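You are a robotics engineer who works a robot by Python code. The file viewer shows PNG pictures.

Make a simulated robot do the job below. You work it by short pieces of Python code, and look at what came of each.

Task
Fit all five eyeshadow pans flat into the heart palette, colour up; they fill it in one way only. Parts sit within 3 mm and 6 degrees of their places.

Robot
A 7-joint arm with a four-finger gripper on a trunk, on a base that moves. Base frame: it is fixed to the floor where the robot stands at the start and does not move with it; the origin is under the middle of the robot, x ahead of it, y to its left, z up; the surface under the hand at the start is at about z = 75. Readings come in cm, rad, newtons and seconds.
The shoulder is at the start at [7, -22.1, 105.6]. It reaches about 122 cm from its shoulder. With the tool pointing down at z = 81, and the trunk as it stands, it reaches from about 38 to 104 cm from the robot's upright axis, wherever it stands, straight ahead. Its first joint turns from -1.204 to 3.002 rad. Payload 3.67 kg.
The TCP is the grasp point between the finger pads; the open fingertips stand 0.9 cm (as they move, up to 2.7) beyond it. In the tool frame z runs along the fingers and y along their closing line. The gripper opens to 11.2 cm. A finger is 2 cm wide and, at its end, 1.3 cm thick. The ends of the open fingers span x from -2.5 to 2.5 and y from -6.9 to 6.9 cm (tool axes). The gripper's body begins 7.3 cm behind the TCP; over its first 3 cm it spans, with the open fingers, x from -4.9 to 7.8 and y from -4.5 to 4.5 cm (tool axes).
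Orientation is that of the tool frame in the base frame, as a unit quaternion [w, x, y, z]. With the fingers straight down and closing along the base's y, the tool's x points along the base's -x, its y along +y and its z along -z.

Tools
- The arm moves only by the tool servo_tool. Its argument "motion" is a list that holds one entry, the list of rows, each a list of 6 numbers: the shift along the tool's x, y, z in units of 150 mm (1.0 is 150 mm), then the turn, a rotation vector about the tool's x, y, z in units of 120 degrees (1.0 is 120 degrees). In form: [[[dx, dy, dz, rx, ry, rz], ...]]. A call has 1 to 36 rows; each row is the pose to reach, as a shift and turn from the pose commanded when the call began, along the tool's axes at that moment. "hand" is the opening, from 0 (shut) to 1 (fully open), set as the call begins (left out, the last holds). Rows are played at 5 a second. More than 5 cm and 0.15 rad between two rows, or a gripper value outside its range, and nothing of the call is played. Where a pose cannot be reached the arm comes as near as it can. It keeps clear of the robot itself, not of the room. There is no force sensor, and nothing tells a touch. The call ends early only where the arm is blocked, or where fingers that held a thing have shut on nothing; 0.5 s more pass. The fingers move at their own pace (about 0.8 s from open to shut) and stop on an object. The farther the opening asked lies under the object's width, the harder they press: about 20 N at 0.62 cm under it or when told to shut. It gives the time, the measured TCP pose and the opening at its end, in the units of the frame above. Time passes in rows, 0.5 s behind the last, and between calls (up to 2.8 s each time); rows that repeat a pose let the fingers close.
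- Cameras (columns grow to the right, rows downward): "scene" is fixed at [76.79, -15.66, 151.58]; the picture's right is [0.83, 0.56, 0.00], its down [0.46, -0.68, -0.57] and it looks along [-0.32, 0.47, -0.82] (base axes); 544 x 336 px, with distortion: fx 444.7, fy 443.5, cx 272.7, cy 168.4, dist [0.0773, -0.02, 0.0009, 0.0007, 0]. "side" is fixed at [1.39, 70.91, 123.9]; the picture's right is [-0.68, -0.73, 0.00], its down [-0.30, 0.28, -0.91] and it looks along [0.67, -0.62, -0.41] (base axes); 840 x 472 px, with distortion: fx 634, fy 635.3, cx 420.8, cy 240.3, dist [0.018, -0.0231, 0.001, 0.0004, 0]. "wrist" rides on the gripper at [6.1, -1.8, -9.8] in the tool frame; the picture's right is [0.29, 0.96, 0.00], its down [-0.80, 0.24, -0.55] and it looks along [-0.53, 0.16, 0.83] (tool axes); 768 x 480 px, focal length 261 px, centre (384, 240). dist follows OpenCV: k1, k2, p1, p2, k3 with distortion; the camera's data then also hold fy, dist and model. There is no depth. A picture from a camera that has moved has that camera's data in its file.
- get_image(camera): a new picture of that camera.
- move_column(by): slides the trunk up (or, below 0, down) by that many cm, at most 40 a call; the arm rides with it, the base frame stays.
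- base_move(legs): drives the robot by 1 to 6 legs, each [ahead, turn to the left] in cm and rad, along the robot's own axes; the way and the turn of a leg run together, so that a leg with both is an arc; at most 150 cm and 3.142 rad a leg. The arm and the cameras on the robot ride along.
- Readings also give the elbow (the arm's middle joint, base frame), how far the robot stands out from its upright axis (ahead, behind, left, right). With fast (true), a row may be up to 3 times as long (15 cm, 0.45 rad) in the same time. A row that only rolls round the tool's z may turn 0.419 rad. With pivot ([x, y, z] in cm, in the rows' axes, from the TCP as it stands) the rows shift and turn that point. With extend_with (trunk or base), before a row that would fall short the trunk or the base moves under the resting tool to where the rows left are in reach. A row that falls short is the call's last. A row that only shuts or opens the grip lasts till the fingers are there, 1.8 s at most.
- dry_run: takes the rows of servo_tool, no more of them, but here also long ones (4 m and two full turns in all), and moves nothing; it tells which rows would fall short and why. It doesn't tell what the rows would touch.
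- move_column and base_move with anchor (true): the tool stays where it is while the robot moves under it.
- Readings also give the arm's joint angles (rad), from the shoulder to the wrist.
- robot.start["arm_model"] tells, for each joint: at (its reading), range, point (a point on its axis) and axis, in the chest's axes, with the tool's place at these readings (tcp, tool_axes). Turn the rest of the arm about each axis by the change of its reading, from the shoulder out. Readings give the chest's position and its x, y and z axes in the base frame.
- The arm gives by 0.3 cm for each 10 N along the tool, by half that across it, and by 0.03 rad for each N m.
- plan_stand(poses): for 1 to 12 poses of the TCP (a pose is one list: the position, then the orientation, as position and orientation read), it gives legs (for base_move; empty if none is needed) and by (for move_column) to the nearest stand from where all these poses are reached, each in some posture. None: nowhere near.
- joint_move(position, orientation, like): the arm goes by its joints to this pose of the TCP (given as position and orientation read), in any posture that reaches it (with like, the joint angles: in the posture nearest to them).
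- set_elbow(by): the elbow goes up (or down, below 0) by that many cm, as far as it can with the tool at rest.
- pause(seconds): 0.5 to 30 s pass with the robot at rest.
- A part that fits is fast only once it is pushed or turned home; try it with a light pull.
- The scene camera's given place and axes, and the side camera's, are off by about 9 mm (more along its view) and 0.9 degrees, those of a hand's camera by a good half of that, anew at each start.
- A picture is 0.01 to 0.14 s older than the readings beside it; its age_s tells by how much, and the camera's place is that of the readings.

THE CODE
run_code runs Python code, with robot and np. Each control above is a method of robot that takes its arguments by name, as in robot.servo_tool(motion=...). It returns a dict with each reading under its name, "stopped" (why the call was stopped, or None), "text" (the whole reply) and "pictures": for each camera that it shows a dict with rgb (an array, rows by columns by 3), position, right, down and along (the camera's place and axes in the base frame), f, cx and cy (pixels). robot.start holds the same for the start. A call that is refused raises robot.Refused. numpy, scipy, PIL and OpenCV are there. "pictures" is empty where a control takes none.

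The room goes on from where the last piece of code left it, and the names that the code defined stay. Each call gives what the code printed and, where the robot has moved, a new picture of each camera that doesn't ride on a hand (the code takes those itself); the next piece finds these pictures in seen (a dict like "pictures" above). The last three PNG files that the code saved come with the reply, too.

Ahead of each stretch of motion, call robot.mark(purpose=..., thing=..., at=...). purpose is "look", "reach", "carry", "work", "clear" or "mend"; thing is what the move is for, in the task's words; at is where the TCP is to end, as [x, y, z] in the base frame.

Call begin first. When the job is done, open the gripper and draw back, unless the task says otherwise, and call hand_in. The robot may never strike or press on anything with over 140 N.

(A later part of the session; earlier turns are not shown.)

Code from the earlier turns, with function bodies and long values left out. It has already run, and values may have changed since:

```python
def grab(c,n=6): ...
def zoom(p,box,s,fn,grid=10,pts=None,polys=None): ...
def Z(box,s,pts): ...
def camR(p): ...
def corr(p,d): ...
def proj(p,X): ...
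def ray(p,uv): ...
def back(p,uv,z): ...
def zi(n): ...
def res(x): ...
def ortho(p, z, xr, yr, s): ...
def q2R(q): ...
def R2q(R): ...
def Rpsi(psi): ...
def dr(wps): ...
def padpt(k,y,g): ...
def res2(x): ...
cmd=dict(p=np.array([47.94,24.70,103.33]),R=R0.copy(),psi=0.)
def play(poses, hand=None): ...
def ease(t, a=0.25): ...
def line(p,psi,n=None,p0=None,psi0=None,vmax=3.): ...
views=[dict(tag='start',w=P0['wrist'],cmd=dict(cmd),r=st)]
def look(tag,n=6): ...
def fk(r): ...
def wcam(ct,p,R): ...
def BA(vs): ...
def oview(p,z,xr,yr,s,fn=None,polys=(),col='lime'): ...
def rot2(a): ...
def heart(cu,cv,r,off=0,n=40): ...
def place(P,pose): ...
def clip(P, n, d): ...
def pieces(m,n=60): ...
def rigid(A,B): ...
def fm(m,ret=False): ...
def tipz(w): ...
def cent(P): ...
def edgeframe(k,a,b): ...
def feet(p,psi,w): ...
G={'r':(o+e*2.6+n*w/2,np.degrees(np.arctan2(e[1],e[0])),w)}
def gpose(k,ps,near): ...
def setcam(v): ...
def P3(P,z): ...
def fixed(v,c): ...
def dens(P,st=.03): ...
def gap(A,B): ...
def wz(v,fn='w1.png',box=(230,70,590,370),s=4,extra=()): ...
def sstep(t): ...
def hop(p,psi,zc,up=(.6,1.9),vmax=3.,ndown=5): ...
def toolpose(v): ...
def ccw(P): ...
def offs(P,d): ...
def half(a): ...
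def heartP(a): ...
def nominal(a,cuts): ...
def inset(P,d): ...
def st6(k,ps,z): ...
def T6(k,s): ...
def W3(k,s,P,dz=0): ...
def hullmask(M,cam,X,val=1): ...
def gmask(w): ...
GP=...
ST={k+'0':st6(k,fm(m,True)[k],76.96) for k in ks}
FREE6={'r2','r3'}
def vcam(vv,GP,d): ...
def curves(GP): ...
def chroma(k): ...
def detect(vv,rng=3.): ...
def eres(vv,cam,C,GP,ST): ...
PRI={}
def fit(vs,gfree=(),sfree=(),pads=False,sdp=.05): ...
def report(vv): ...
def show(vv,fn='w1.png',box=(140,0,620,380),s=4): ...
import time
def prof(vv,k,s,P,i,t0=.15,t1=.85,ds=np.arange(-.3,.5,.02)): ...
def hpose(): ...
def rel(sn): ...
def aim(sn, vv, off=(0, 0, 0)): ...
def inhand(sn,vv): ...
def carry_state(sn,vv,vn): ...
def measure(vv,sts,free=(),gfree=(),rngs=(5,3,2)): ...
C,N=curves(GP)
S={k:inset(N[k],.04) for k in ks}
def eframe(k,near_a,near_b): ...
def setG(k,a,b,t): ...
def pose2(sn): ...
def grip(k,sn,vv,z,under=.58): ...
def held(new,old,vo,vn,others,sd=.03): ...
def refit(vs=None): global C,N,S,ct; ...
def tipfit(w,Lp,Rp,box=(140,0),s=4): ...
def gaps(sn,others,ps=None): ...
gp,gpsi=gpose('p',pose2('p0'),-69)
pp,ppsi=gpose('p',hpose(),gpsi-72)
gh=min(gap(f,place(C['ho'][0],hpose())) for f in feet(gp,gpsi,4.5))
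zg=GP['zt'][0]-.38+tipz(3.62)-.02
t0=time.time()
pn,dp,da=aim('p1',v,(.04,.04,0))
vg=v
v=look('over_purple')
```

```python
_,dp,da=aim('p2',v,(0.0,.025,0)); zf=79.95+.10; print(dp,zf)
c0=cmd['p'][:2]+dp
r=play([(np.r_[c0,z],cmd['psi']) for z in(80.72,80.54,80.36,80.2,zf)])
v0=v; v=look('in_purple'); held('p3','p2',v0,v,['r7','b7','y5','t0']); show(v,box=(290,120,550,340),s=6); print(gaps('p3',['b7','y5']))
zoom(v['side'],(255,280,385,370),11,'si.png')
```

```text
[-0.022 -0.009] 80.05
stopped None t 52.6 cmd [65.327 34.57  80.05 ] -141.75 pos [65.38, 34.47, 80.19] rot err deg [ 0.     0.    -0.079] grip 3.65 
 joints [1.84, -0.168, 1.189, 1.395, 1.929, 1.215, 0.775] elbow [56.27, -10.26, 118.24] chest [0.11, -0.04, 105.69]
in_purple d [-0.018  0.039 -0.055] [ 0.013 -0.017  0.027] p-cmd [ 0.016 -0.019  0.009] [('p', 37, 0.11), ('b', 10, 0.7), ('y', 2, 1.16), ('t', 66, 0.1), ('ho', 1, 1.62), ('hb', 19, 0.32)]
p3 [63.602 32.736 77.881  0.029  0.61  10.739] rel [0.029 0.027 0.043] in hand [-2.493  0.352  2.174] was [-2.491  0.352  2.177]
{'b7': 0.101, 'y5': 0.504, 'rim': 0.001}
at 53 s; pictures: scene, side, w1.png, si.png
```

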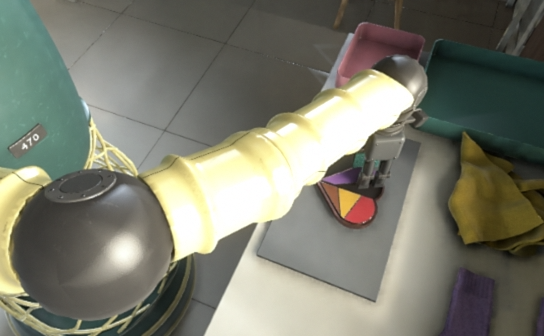

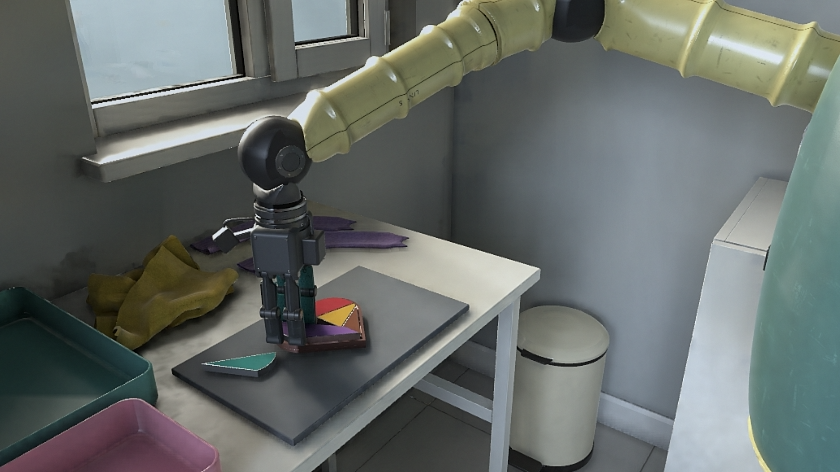

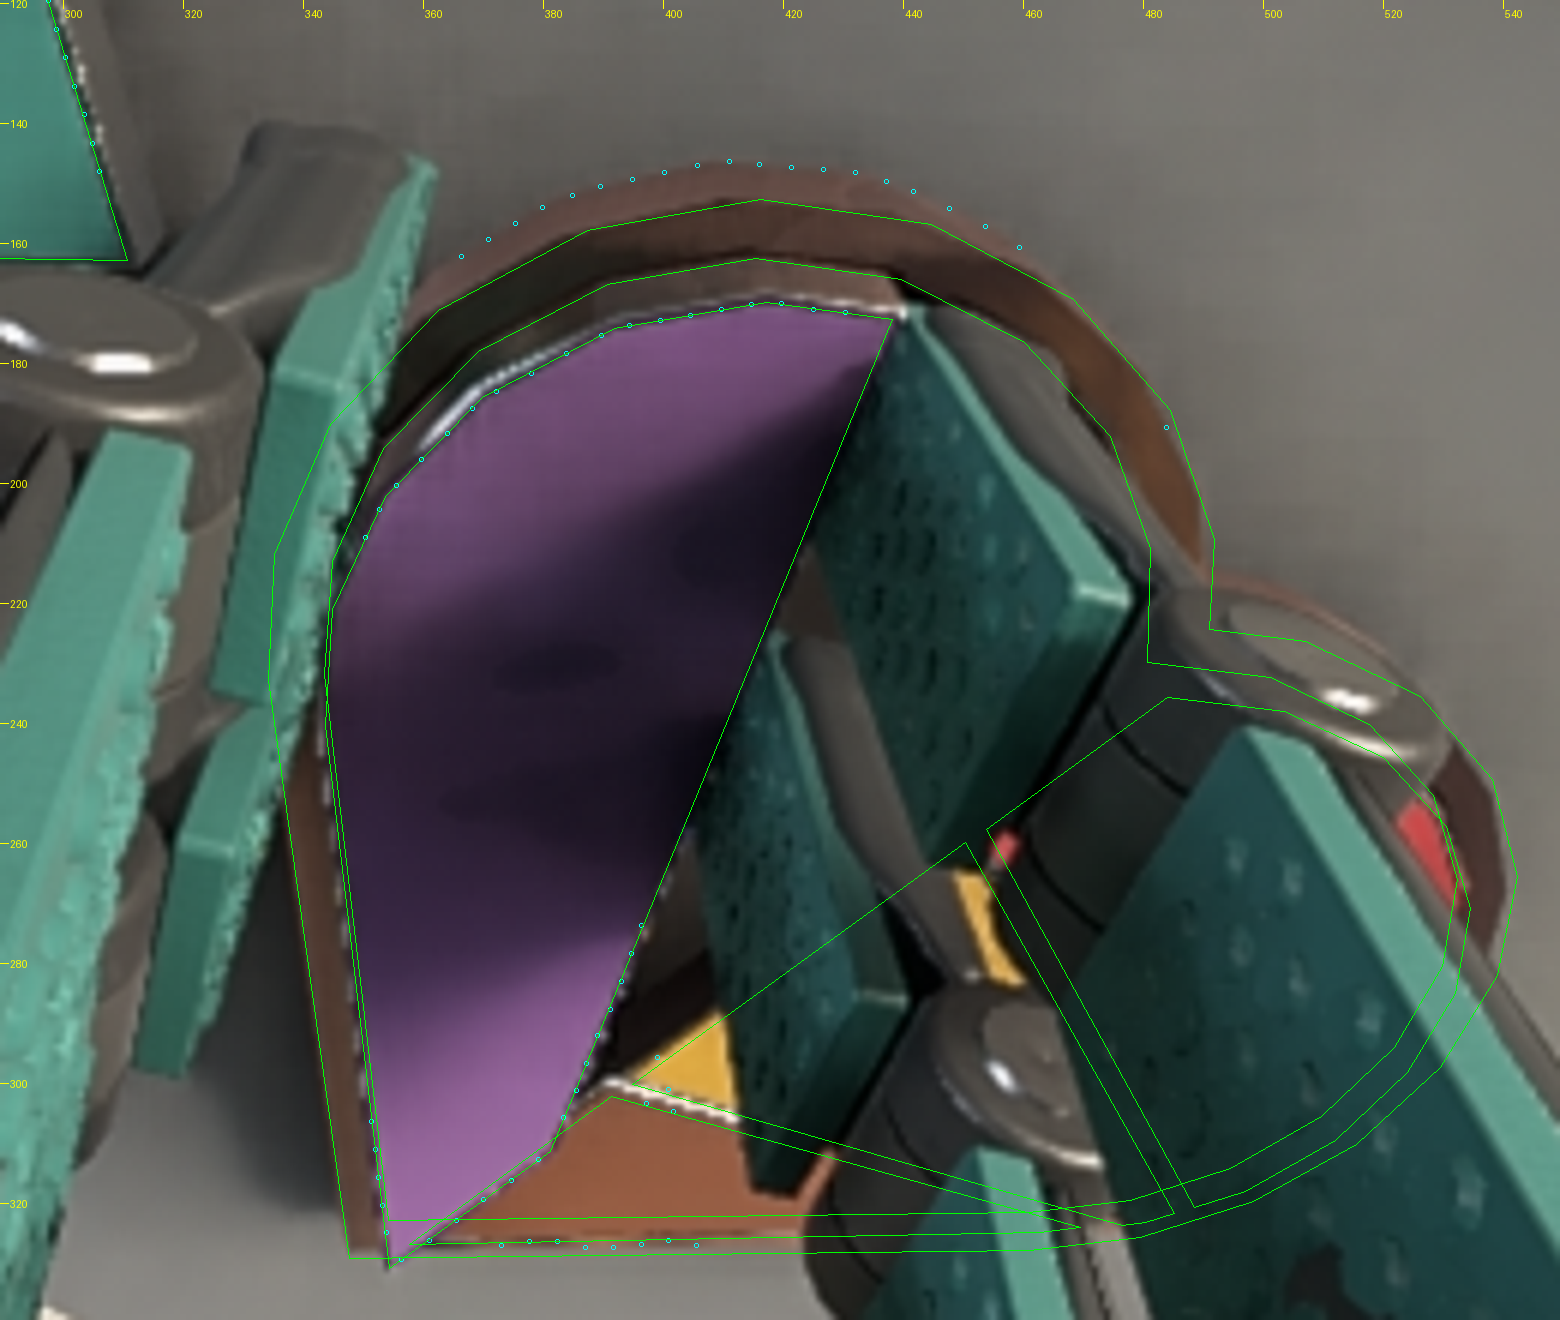

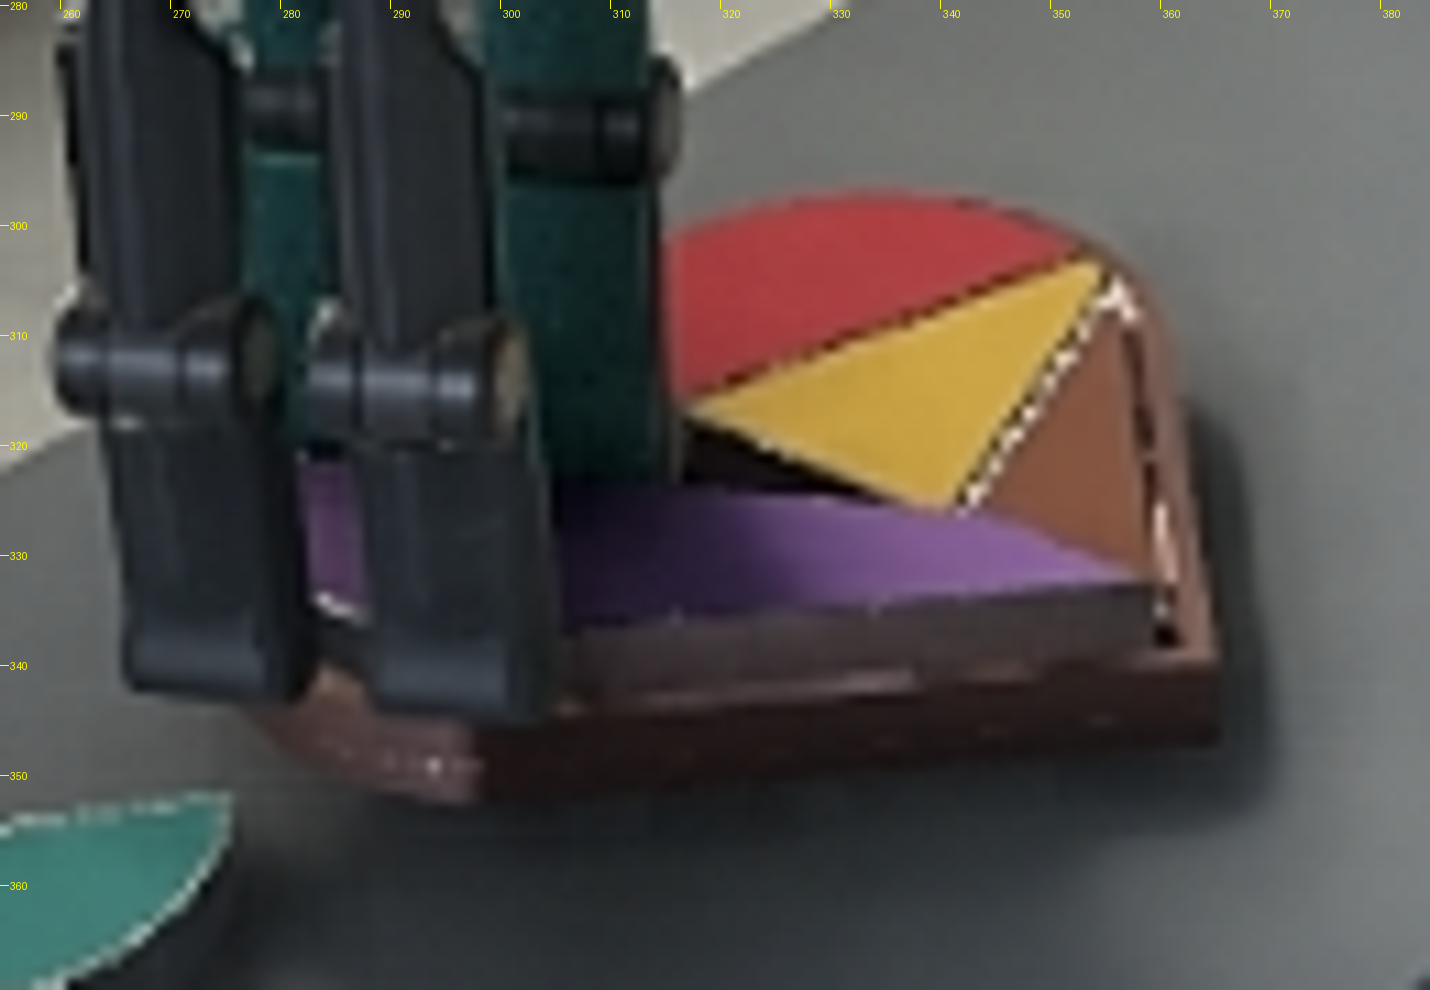

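```python
r=play([(cmd['p']+[-.015,-.01,-.13],cmd['psi'])])
robot.mark(purpose='clear',thing='purple eyeshadow pan',at=[float(c) for c in cmd['p']])
r=play([(cmd['p'],cmd['psi'])],hand=4.35/11.2)
v0=v; v=look('rel_purple'); ST['p5']=st6('p',hpose(),77.44); FREE6.add('p5')
measure(v,['p5','y5','b7','r7','t0'],['p5'],rngs=(4,2,2)); 
FREE6.discard('p5'); ST['p5'][2:5]=[77.44,0,0]; measure(v,['p5','y5','b7','r7','t0'],['p5'],rngs=(2,2)); show(v,box=(290,120,550,340),s=6)
zoom(v['side'],(255,280,385,370),11,'si.png')
```

```text
stopped None t 53.1 cmd [65.312 34.56  79.92 ] -141.75 pos [65.24, 34.39, 79.81] rot err deg [0.    0.    0.029] grip 3.65 
 joints [1.838, -0.168, 1.187, 1.396, 1.927, 1.211, 0.775] elbow [56.28, -9.96, 117.88] chest [0.13, -0.02, 105.69]
stopped None t 53.7 cmd [65.312 34.56  79.92 ] -141.75 pos [65.3, 34.52, 79.88] rot err deg [0.108 0.038 0.029] grip 4.37 
 joints [1.836, -0.168, 1.189, 1.395, 1.929, 1.211, 0.777] elbow [56.5, -10.01, 117.59] chest [0.13, -0.03, 105.69]
rel_purple d [0.014 0.06  0.018] [-0.012  0.     0.027] p-cmd [ 0.016  0.056 -0.007] [('p', 50, 0.12), ('y', 6, 0.44), ('b', 23, 0.4), ('t', 60, 0.17), ('hb', 22, 0.38)]
p5 [63.629 32.755 77.461 -0.414 -0.394 10.356] rel [ 0.058  0.042 -0.34 ] in hand [-2.492  0.406  2.447]
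rel_purple d [0.012 0.06  0.014] [-0.007  0.     0.027] p-cmd [ 0.015  0.055 -0.011] [('p', 49, 0.16), ('y', 6, 0.47), ('b', 23, 0.41), ('t', 60, 0.16), ('hb', 22, 0.37)]
p5 [63.621 32.747 77.435  0.     0.    10.378] rel [ 0.049  0.034 -0.318] in hand [-2.502  0.409  2.469]
at 54 s; pictures: scene, side, w1.png, si.png
```

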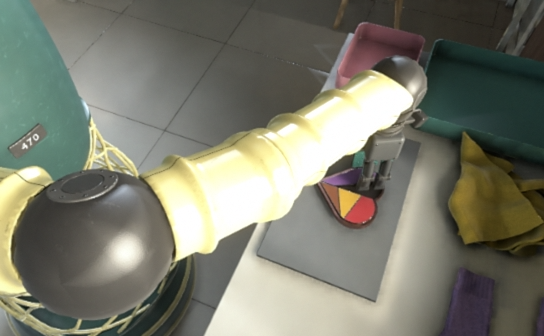

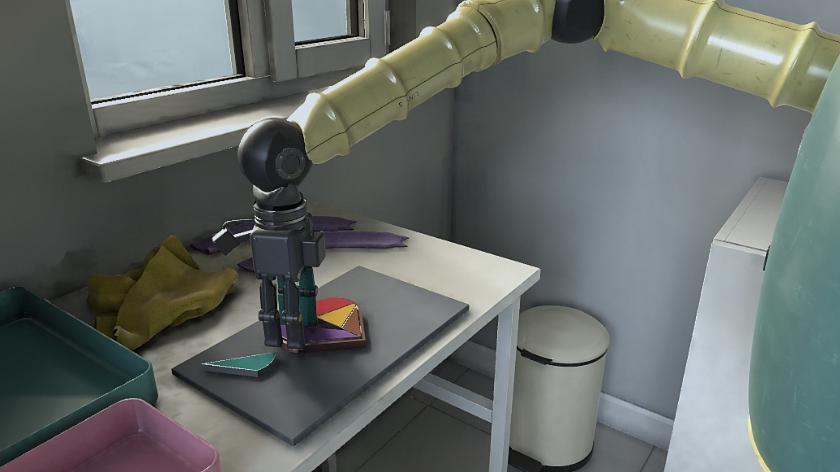

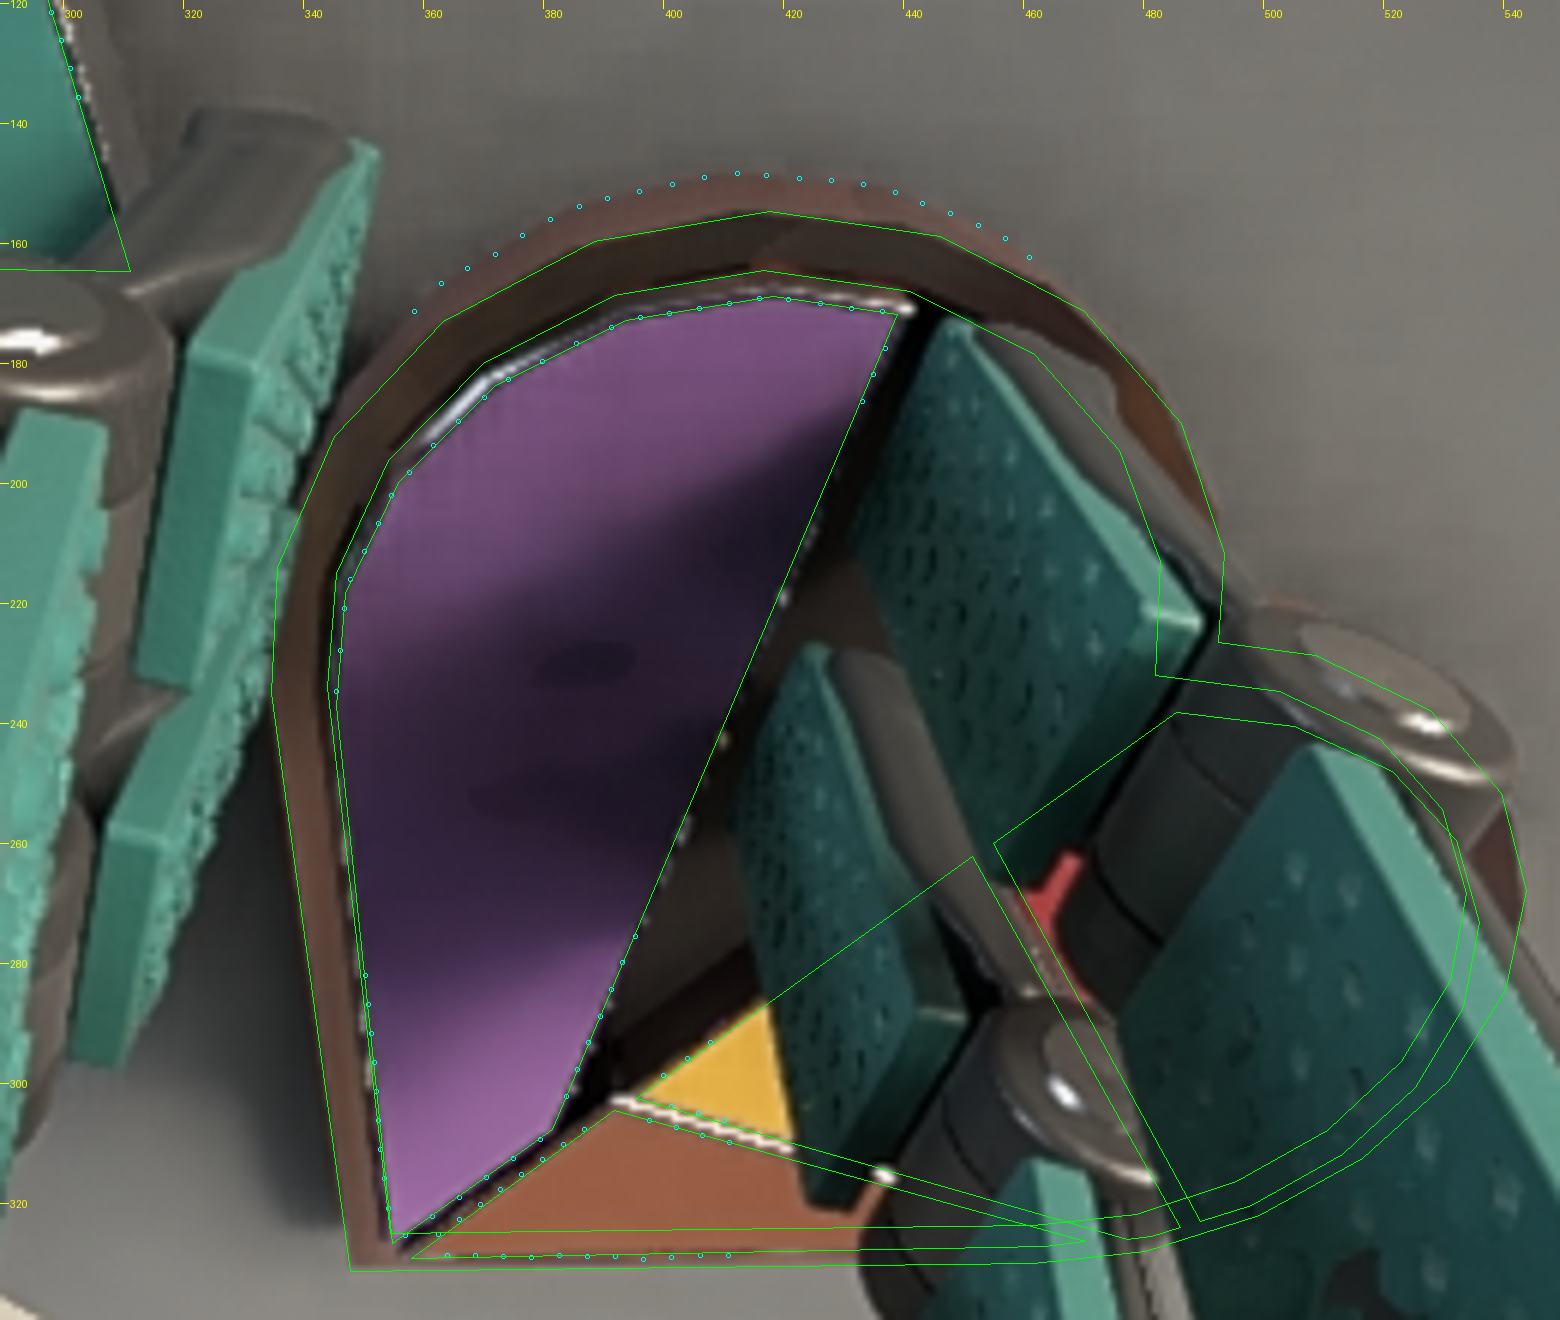

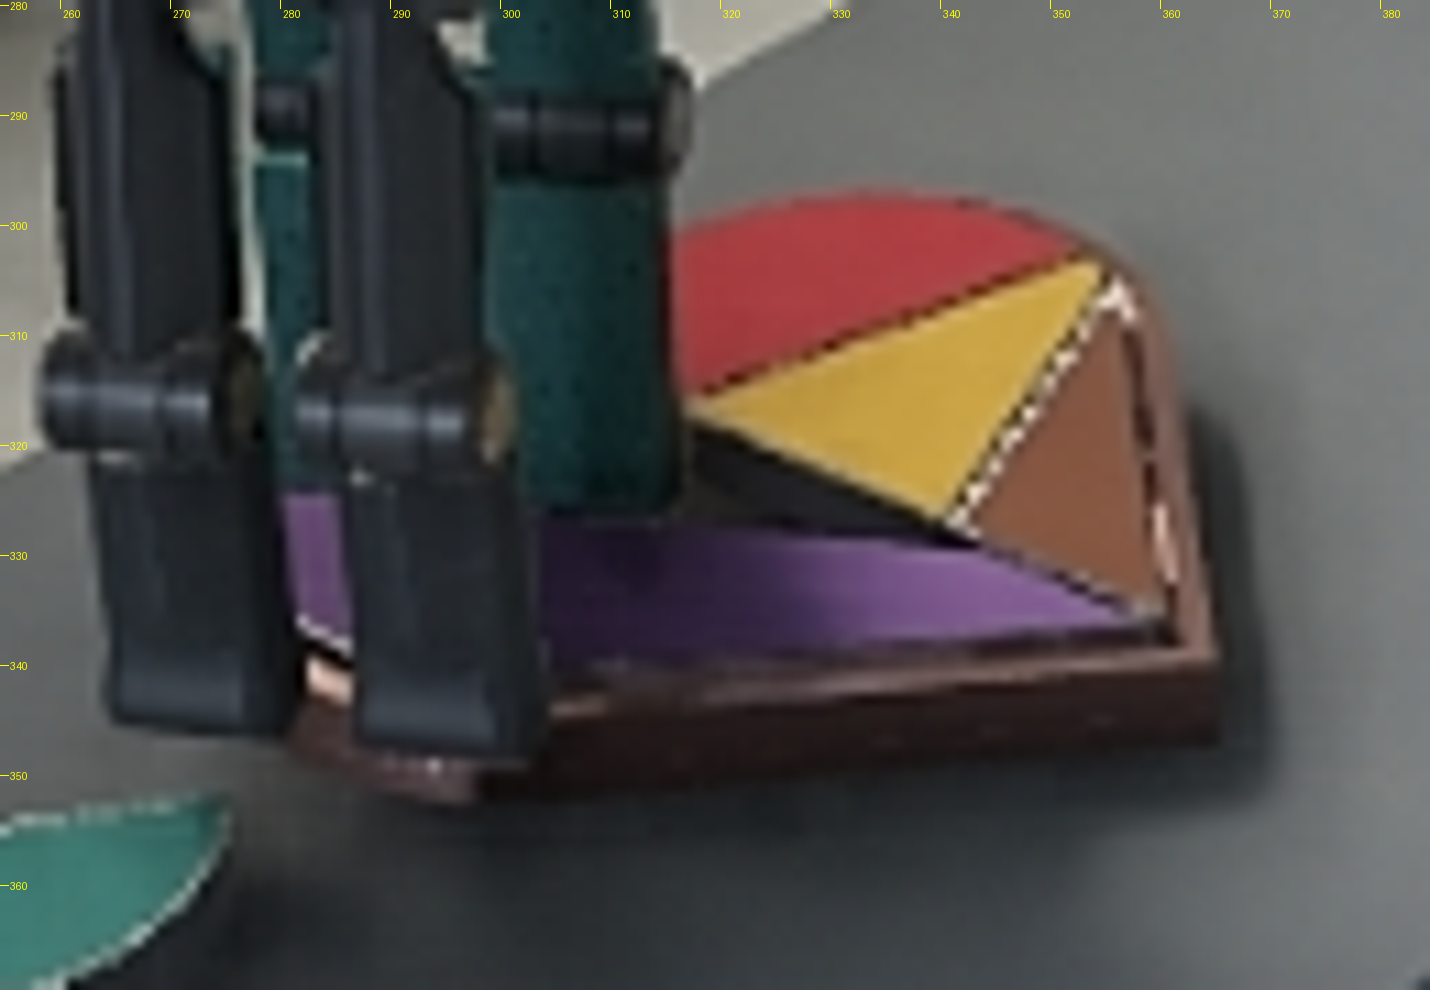

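```python
setG('t','t2','t0',5.35)
gp,gpsi=gpose('t',pose2('t0'),-116); pp,ppsi=gpose('t',hpose(),gpsi+155); print(gp,gpsi,pp,ppsi)
gh=min(gap(f,place(C['ho'][0],hpose())) for f in feet(gp,gpsi,4.4)); print('gap heart',gh); assert gh>.4
robot.mark(purpose='reach',thing='teal eyeshadow pan',at=[float(gp[0]),float(gp[1]),79.25])
r=play(hop([gp[0],gp[1],80.25],gpsi,81.9,up=(.6,1.4)))
v=look('low_teal'); measure(v,['t0','p5','y5','b7','r7'],['t0']); show(v)
zoom(v['side'],(255,280,385,370),11,'si.png')
```

```text
t edge 9.14531044145194 tops (along,h) [(np.float64(6.58), np.float64(3.47)), (np.float64(7.6), np.float64(2.97)), (np.float64(8.42), np.float64(2.17))] com 5.550490784866412
[63.862 42.319] -116.49806631036654 [66.606 30.941] 38.48723419469712
gap heart 1.939614562974774
stopped None t 56.2 cmd [63.862 42.319 80.25 ] -116.5 pos [63.77, 42.34, 80.09] rot err deg [ 0.218 -0.135 -0.002] grip 4.37 
 joints [1.784, -0.302, 1.246, 1.234, 1.902, 1.279, 0.346] elbow [54.8, -3.36, 114.78] chest [0.13, -0.02, 105.69]
low_teal d [ 0.017 -0.045 -0.01 ] [-0.016  0.007  0.008] p-cmd [-0.062 -0.033 -0.086] [('t', 65, 0.3), ('p', 33, 0.27), ('y', 10, 0.43), ('b', 22, 0.35), ('hb', 3, 0.57)]
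t0 [  64.17    41.8     76.928    0.       0.    -144.226] rel [  -0.424   10.563 -154.922] in hand [-0.285  0.549  3.235]
at 56 s; pictures: scene, side, w1.png, si.png
```

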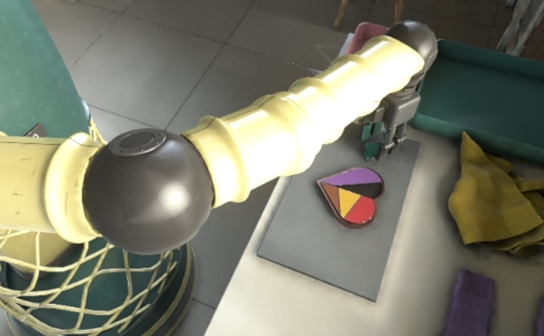

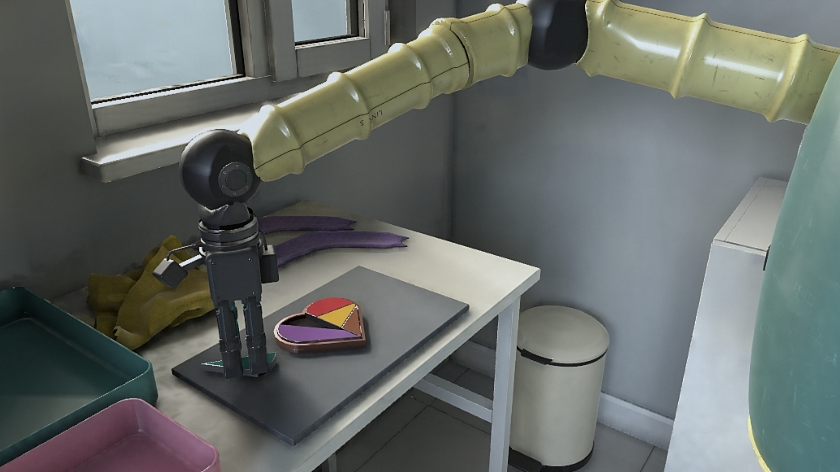

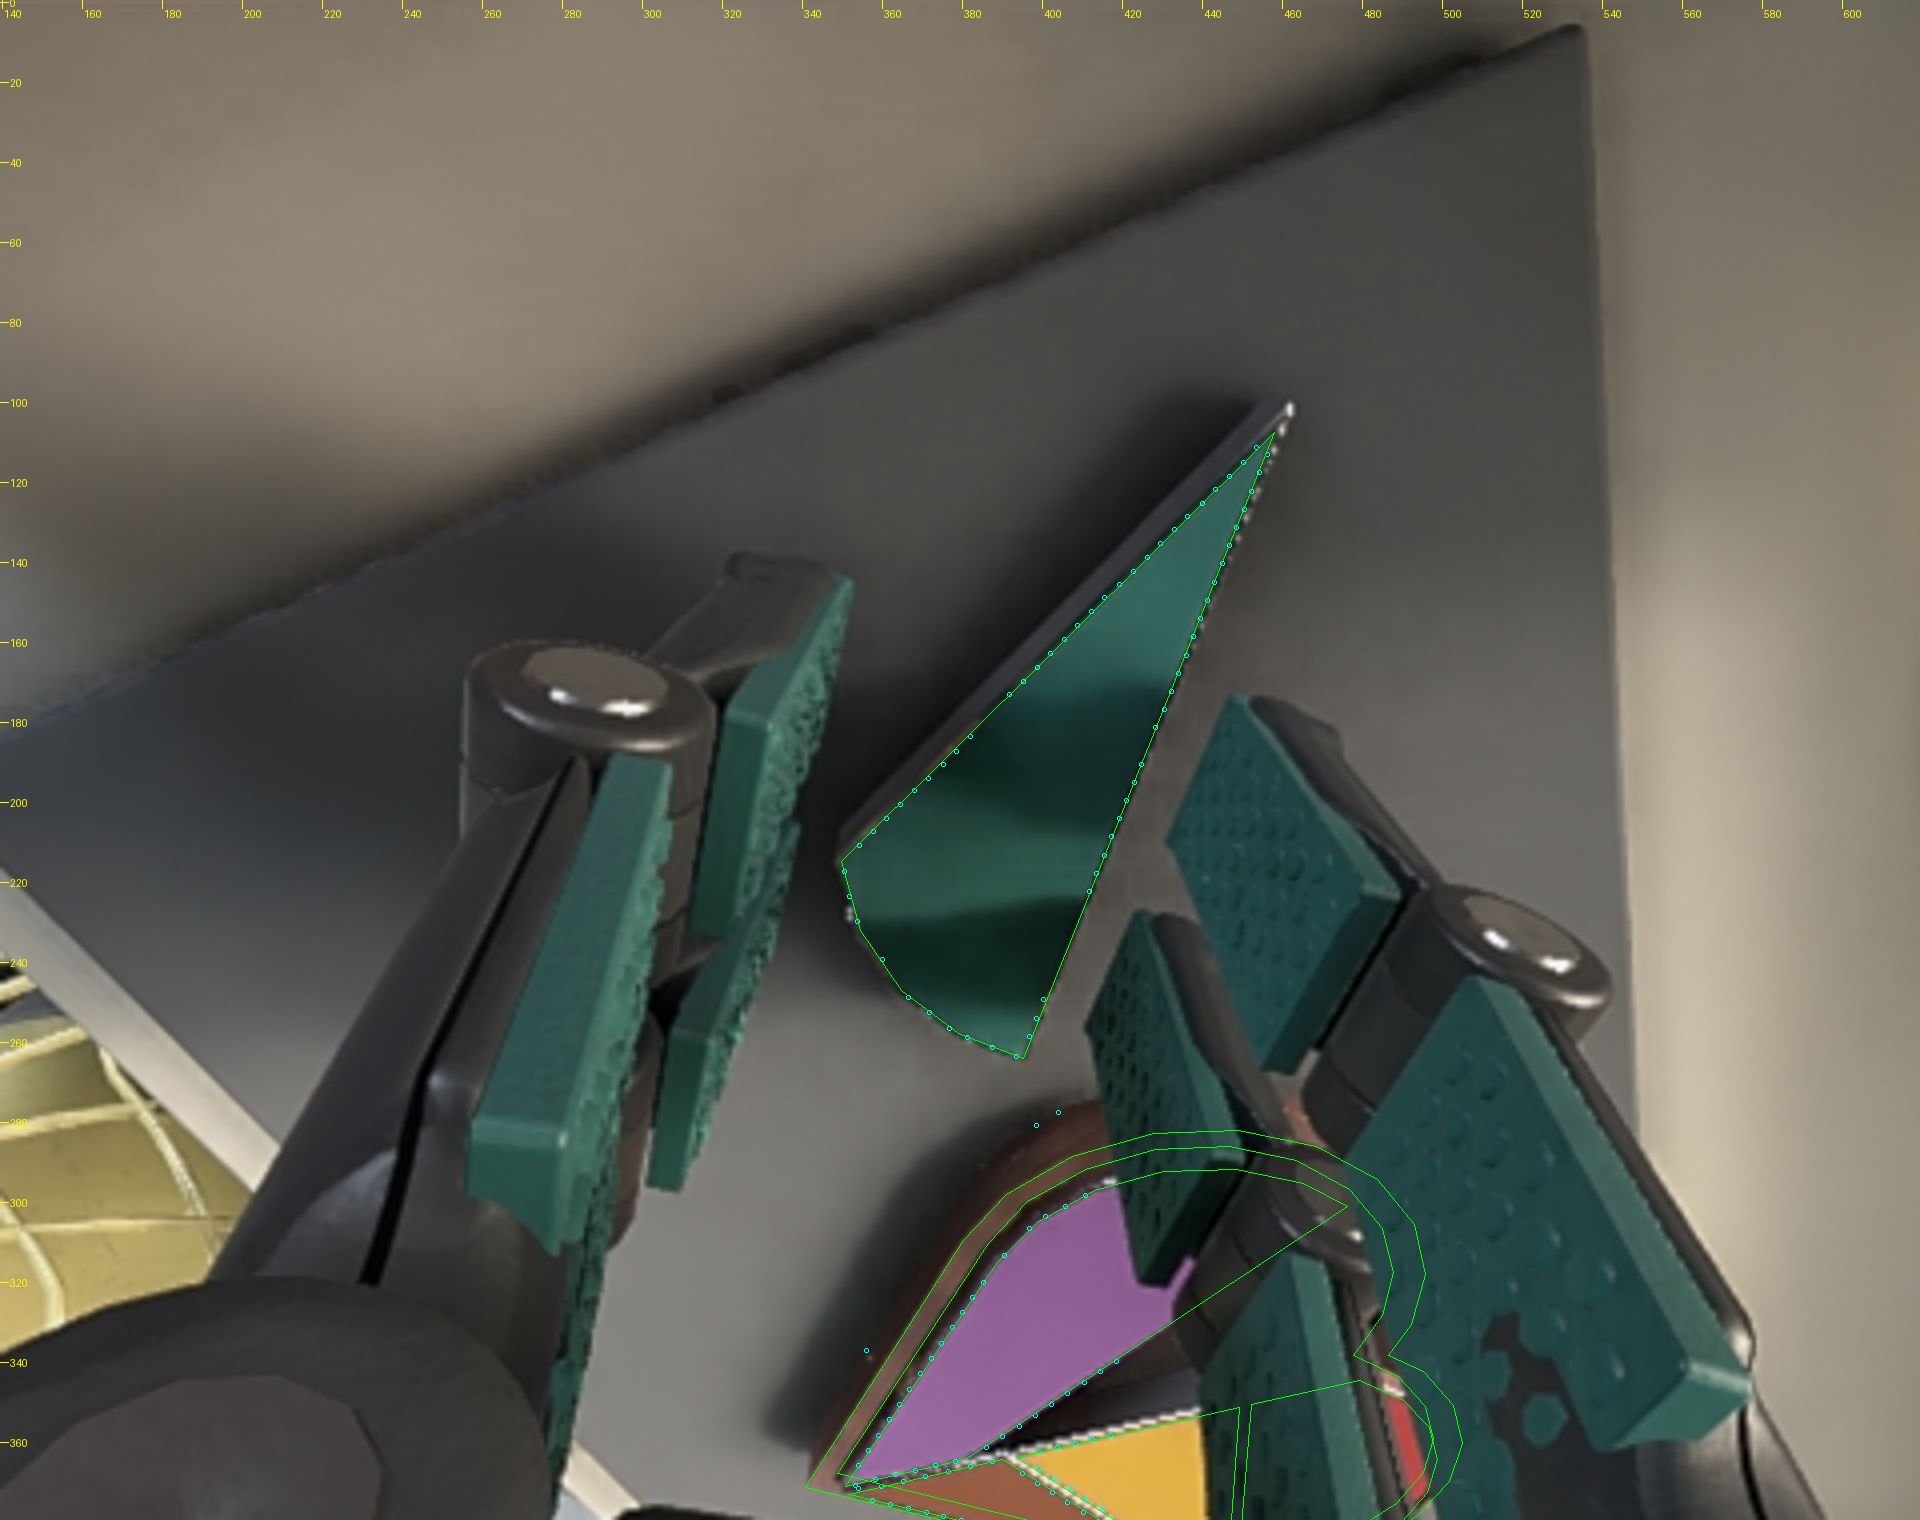

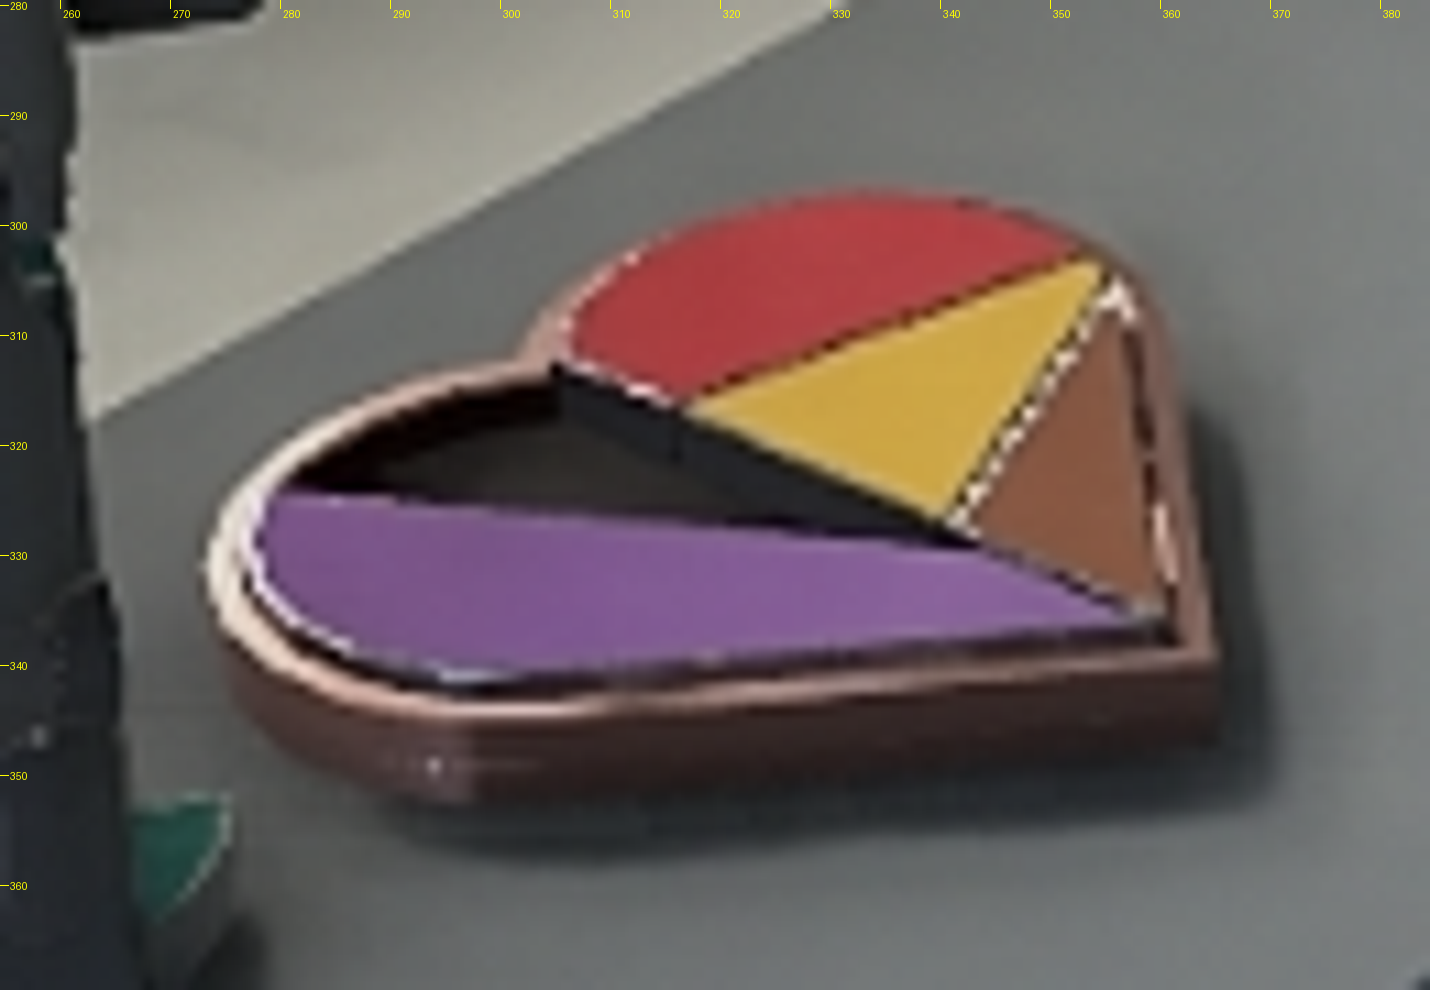

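```python
gp,gpsi=gpose('t',pose2('t0'),cmd['psi']); err=v['p']-cmd['p']
r=play(line(np.r_[gp,79.26]-.8*err,gpsi,n=3))
r=play([(cmd['p'],cmd['psi'])],hand=(G['t'][2]-.6)/11.2)
v=look('grip_teal'); ST['t1']=ST['t0'].copy(); FREE6.add('t1'); PRI['t1']=(GP['zt'][0],.03)
measure(v,['t1','p5','y5','b7','r7'],['t1']); show(v)
```

```text
stopped None t 57.0 cmd [63.93  42.307 79.328] -116.43 pos [64.01, 42.16, 79.2] rot err deg [ 0.121 -0.195 -0.065] grip 4.37 
 joints [1.773, -0.302, 1.237, 1.229, 1.895, 1.272, 0.344] elbow [54.85, -3.09, 114.44] chest [0.14, -0.01, 105.69]
stopped None t 57.8 cmd [63.93  42.307 79.328] -116.43 pos [63.95, 42.17, 79.21] rot err deg [ 0.278 -0.232 -0.125] grip 3.49 
 joints [1.775, -0.302, 1.237, 1.232, 1.894, 1.271, 0.346] elbow [54.93, -3.42, 114.29] chest [0.13, -0.02, 105.69]
grip_teal d [ 0.011 -0.017 -0.012] [-0.     0.002  0.002] p-cmd [ 0.038 -0.076 -0.076] [('t', 48, 0.19), ('p', 26, 0.21), ('y', 6, 0.42), ('b', 7, 0.26), ('hb', 2, 0.3)]
t1 [  64.276   41.79    76.933   -0.294    0.896 -144.302] rel [  -0.322   10.533 -154.998] in hand [-0.267  0.473  2.318]
at 58 s; pictures: scene, side, w1.png
```

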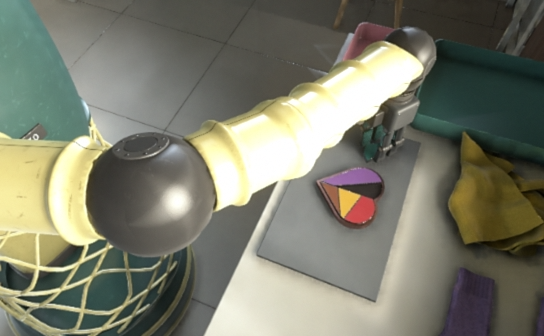

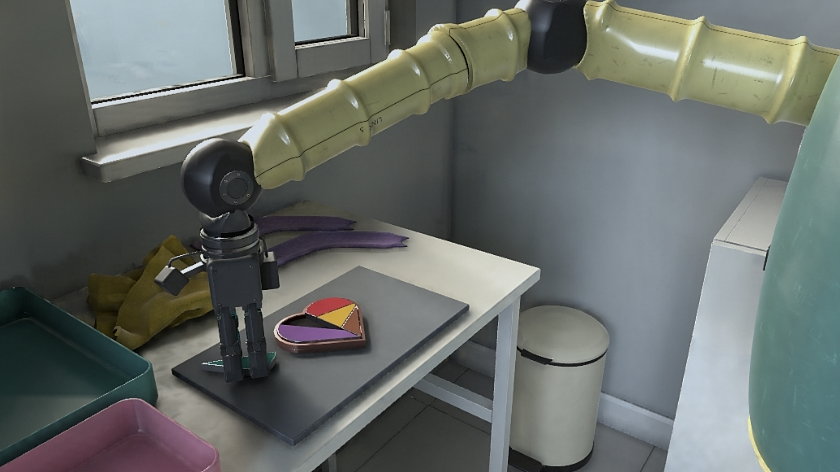

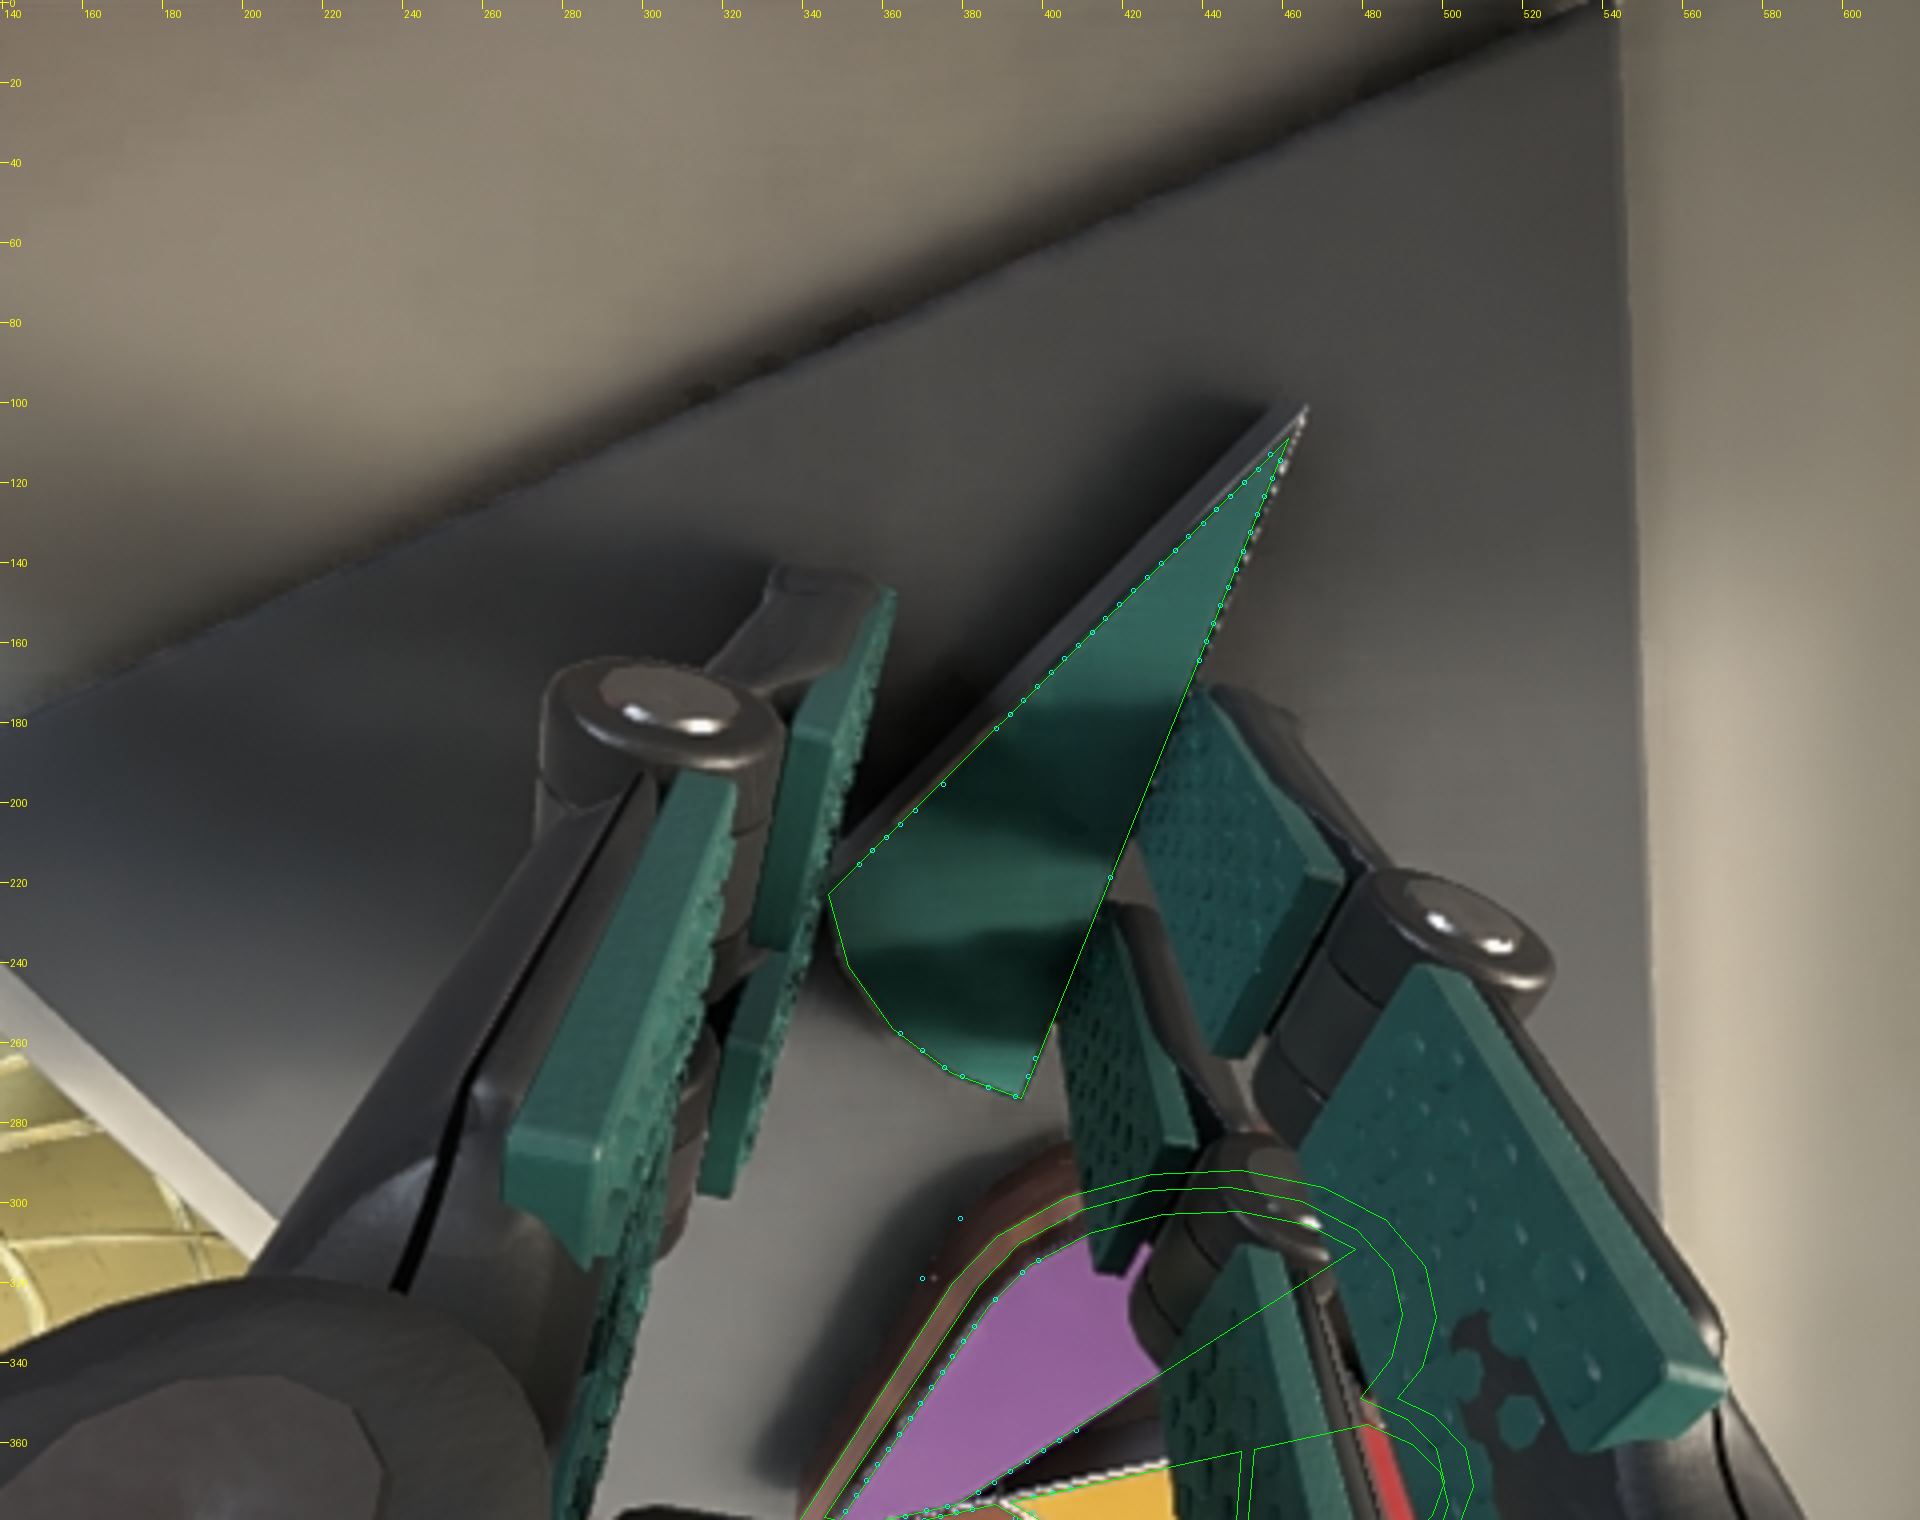

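```python
pn,dp,da=aim('t1',v,(.06,.01,0)); print(pn,da)
robot.mark(purpose='carry',thing='teal eyeshadow pan',at=[float(pn[0]),float(pn[1]),80.25])
r=play(hop([pn[0],pn[1],81.05],cmd['psi']+da,82.7,up=(.7,2.0)))
vg=v; v=look('over_teal')
held('t2','t1',vg,v,['r7','b7','y5','p5']); show(v)
print(gaps('t2',['b7','y5','r7','p5']))
zoom(v['side'],(255,280,385,370),11,'si.png')
```

```text
[66.697 30.99 ] 154.99797116563286
stopped None t 63.9 cmd [66.697 30.99  81.05 ] 38.56 pos [66.51, 30.91, 81.08] rot err deg [-0.076  0.216  0.082] grip 3.49 
 joints [1.686, -0.052, 1.388, 1.447, 1.71, 1.401, -2.34] elbow [58.53, -15.83, 110.93] chest [0.14, -0.02, 105.69]
over_teal d [-0.003 -0.023 -0.005] [-0.008 -0.171 -0.087] p-cmd [-0.074 -0.063  0.005] [('t', 54, 0.18), ('r', 43, 0.29), ('b', 81, 0.39), ('y', 51, 0.24), ('p', 26, 0.17), ('ho', 114, 0.4)]
t2 [66.545 31.418 78.743  1.254 -0.129 10.704] rel [-0.017 -0.079  0.008] in hand [-0.248  0.437  2.311] was [-0.267  0.473  2.318]
{'b7': -0.011, 'y5': 0.01, 'r7': 0.018, 'p5': 0.121, 'rim': 0.009}
at 64 s; pictures: scene, side, w1.png, si.png
```

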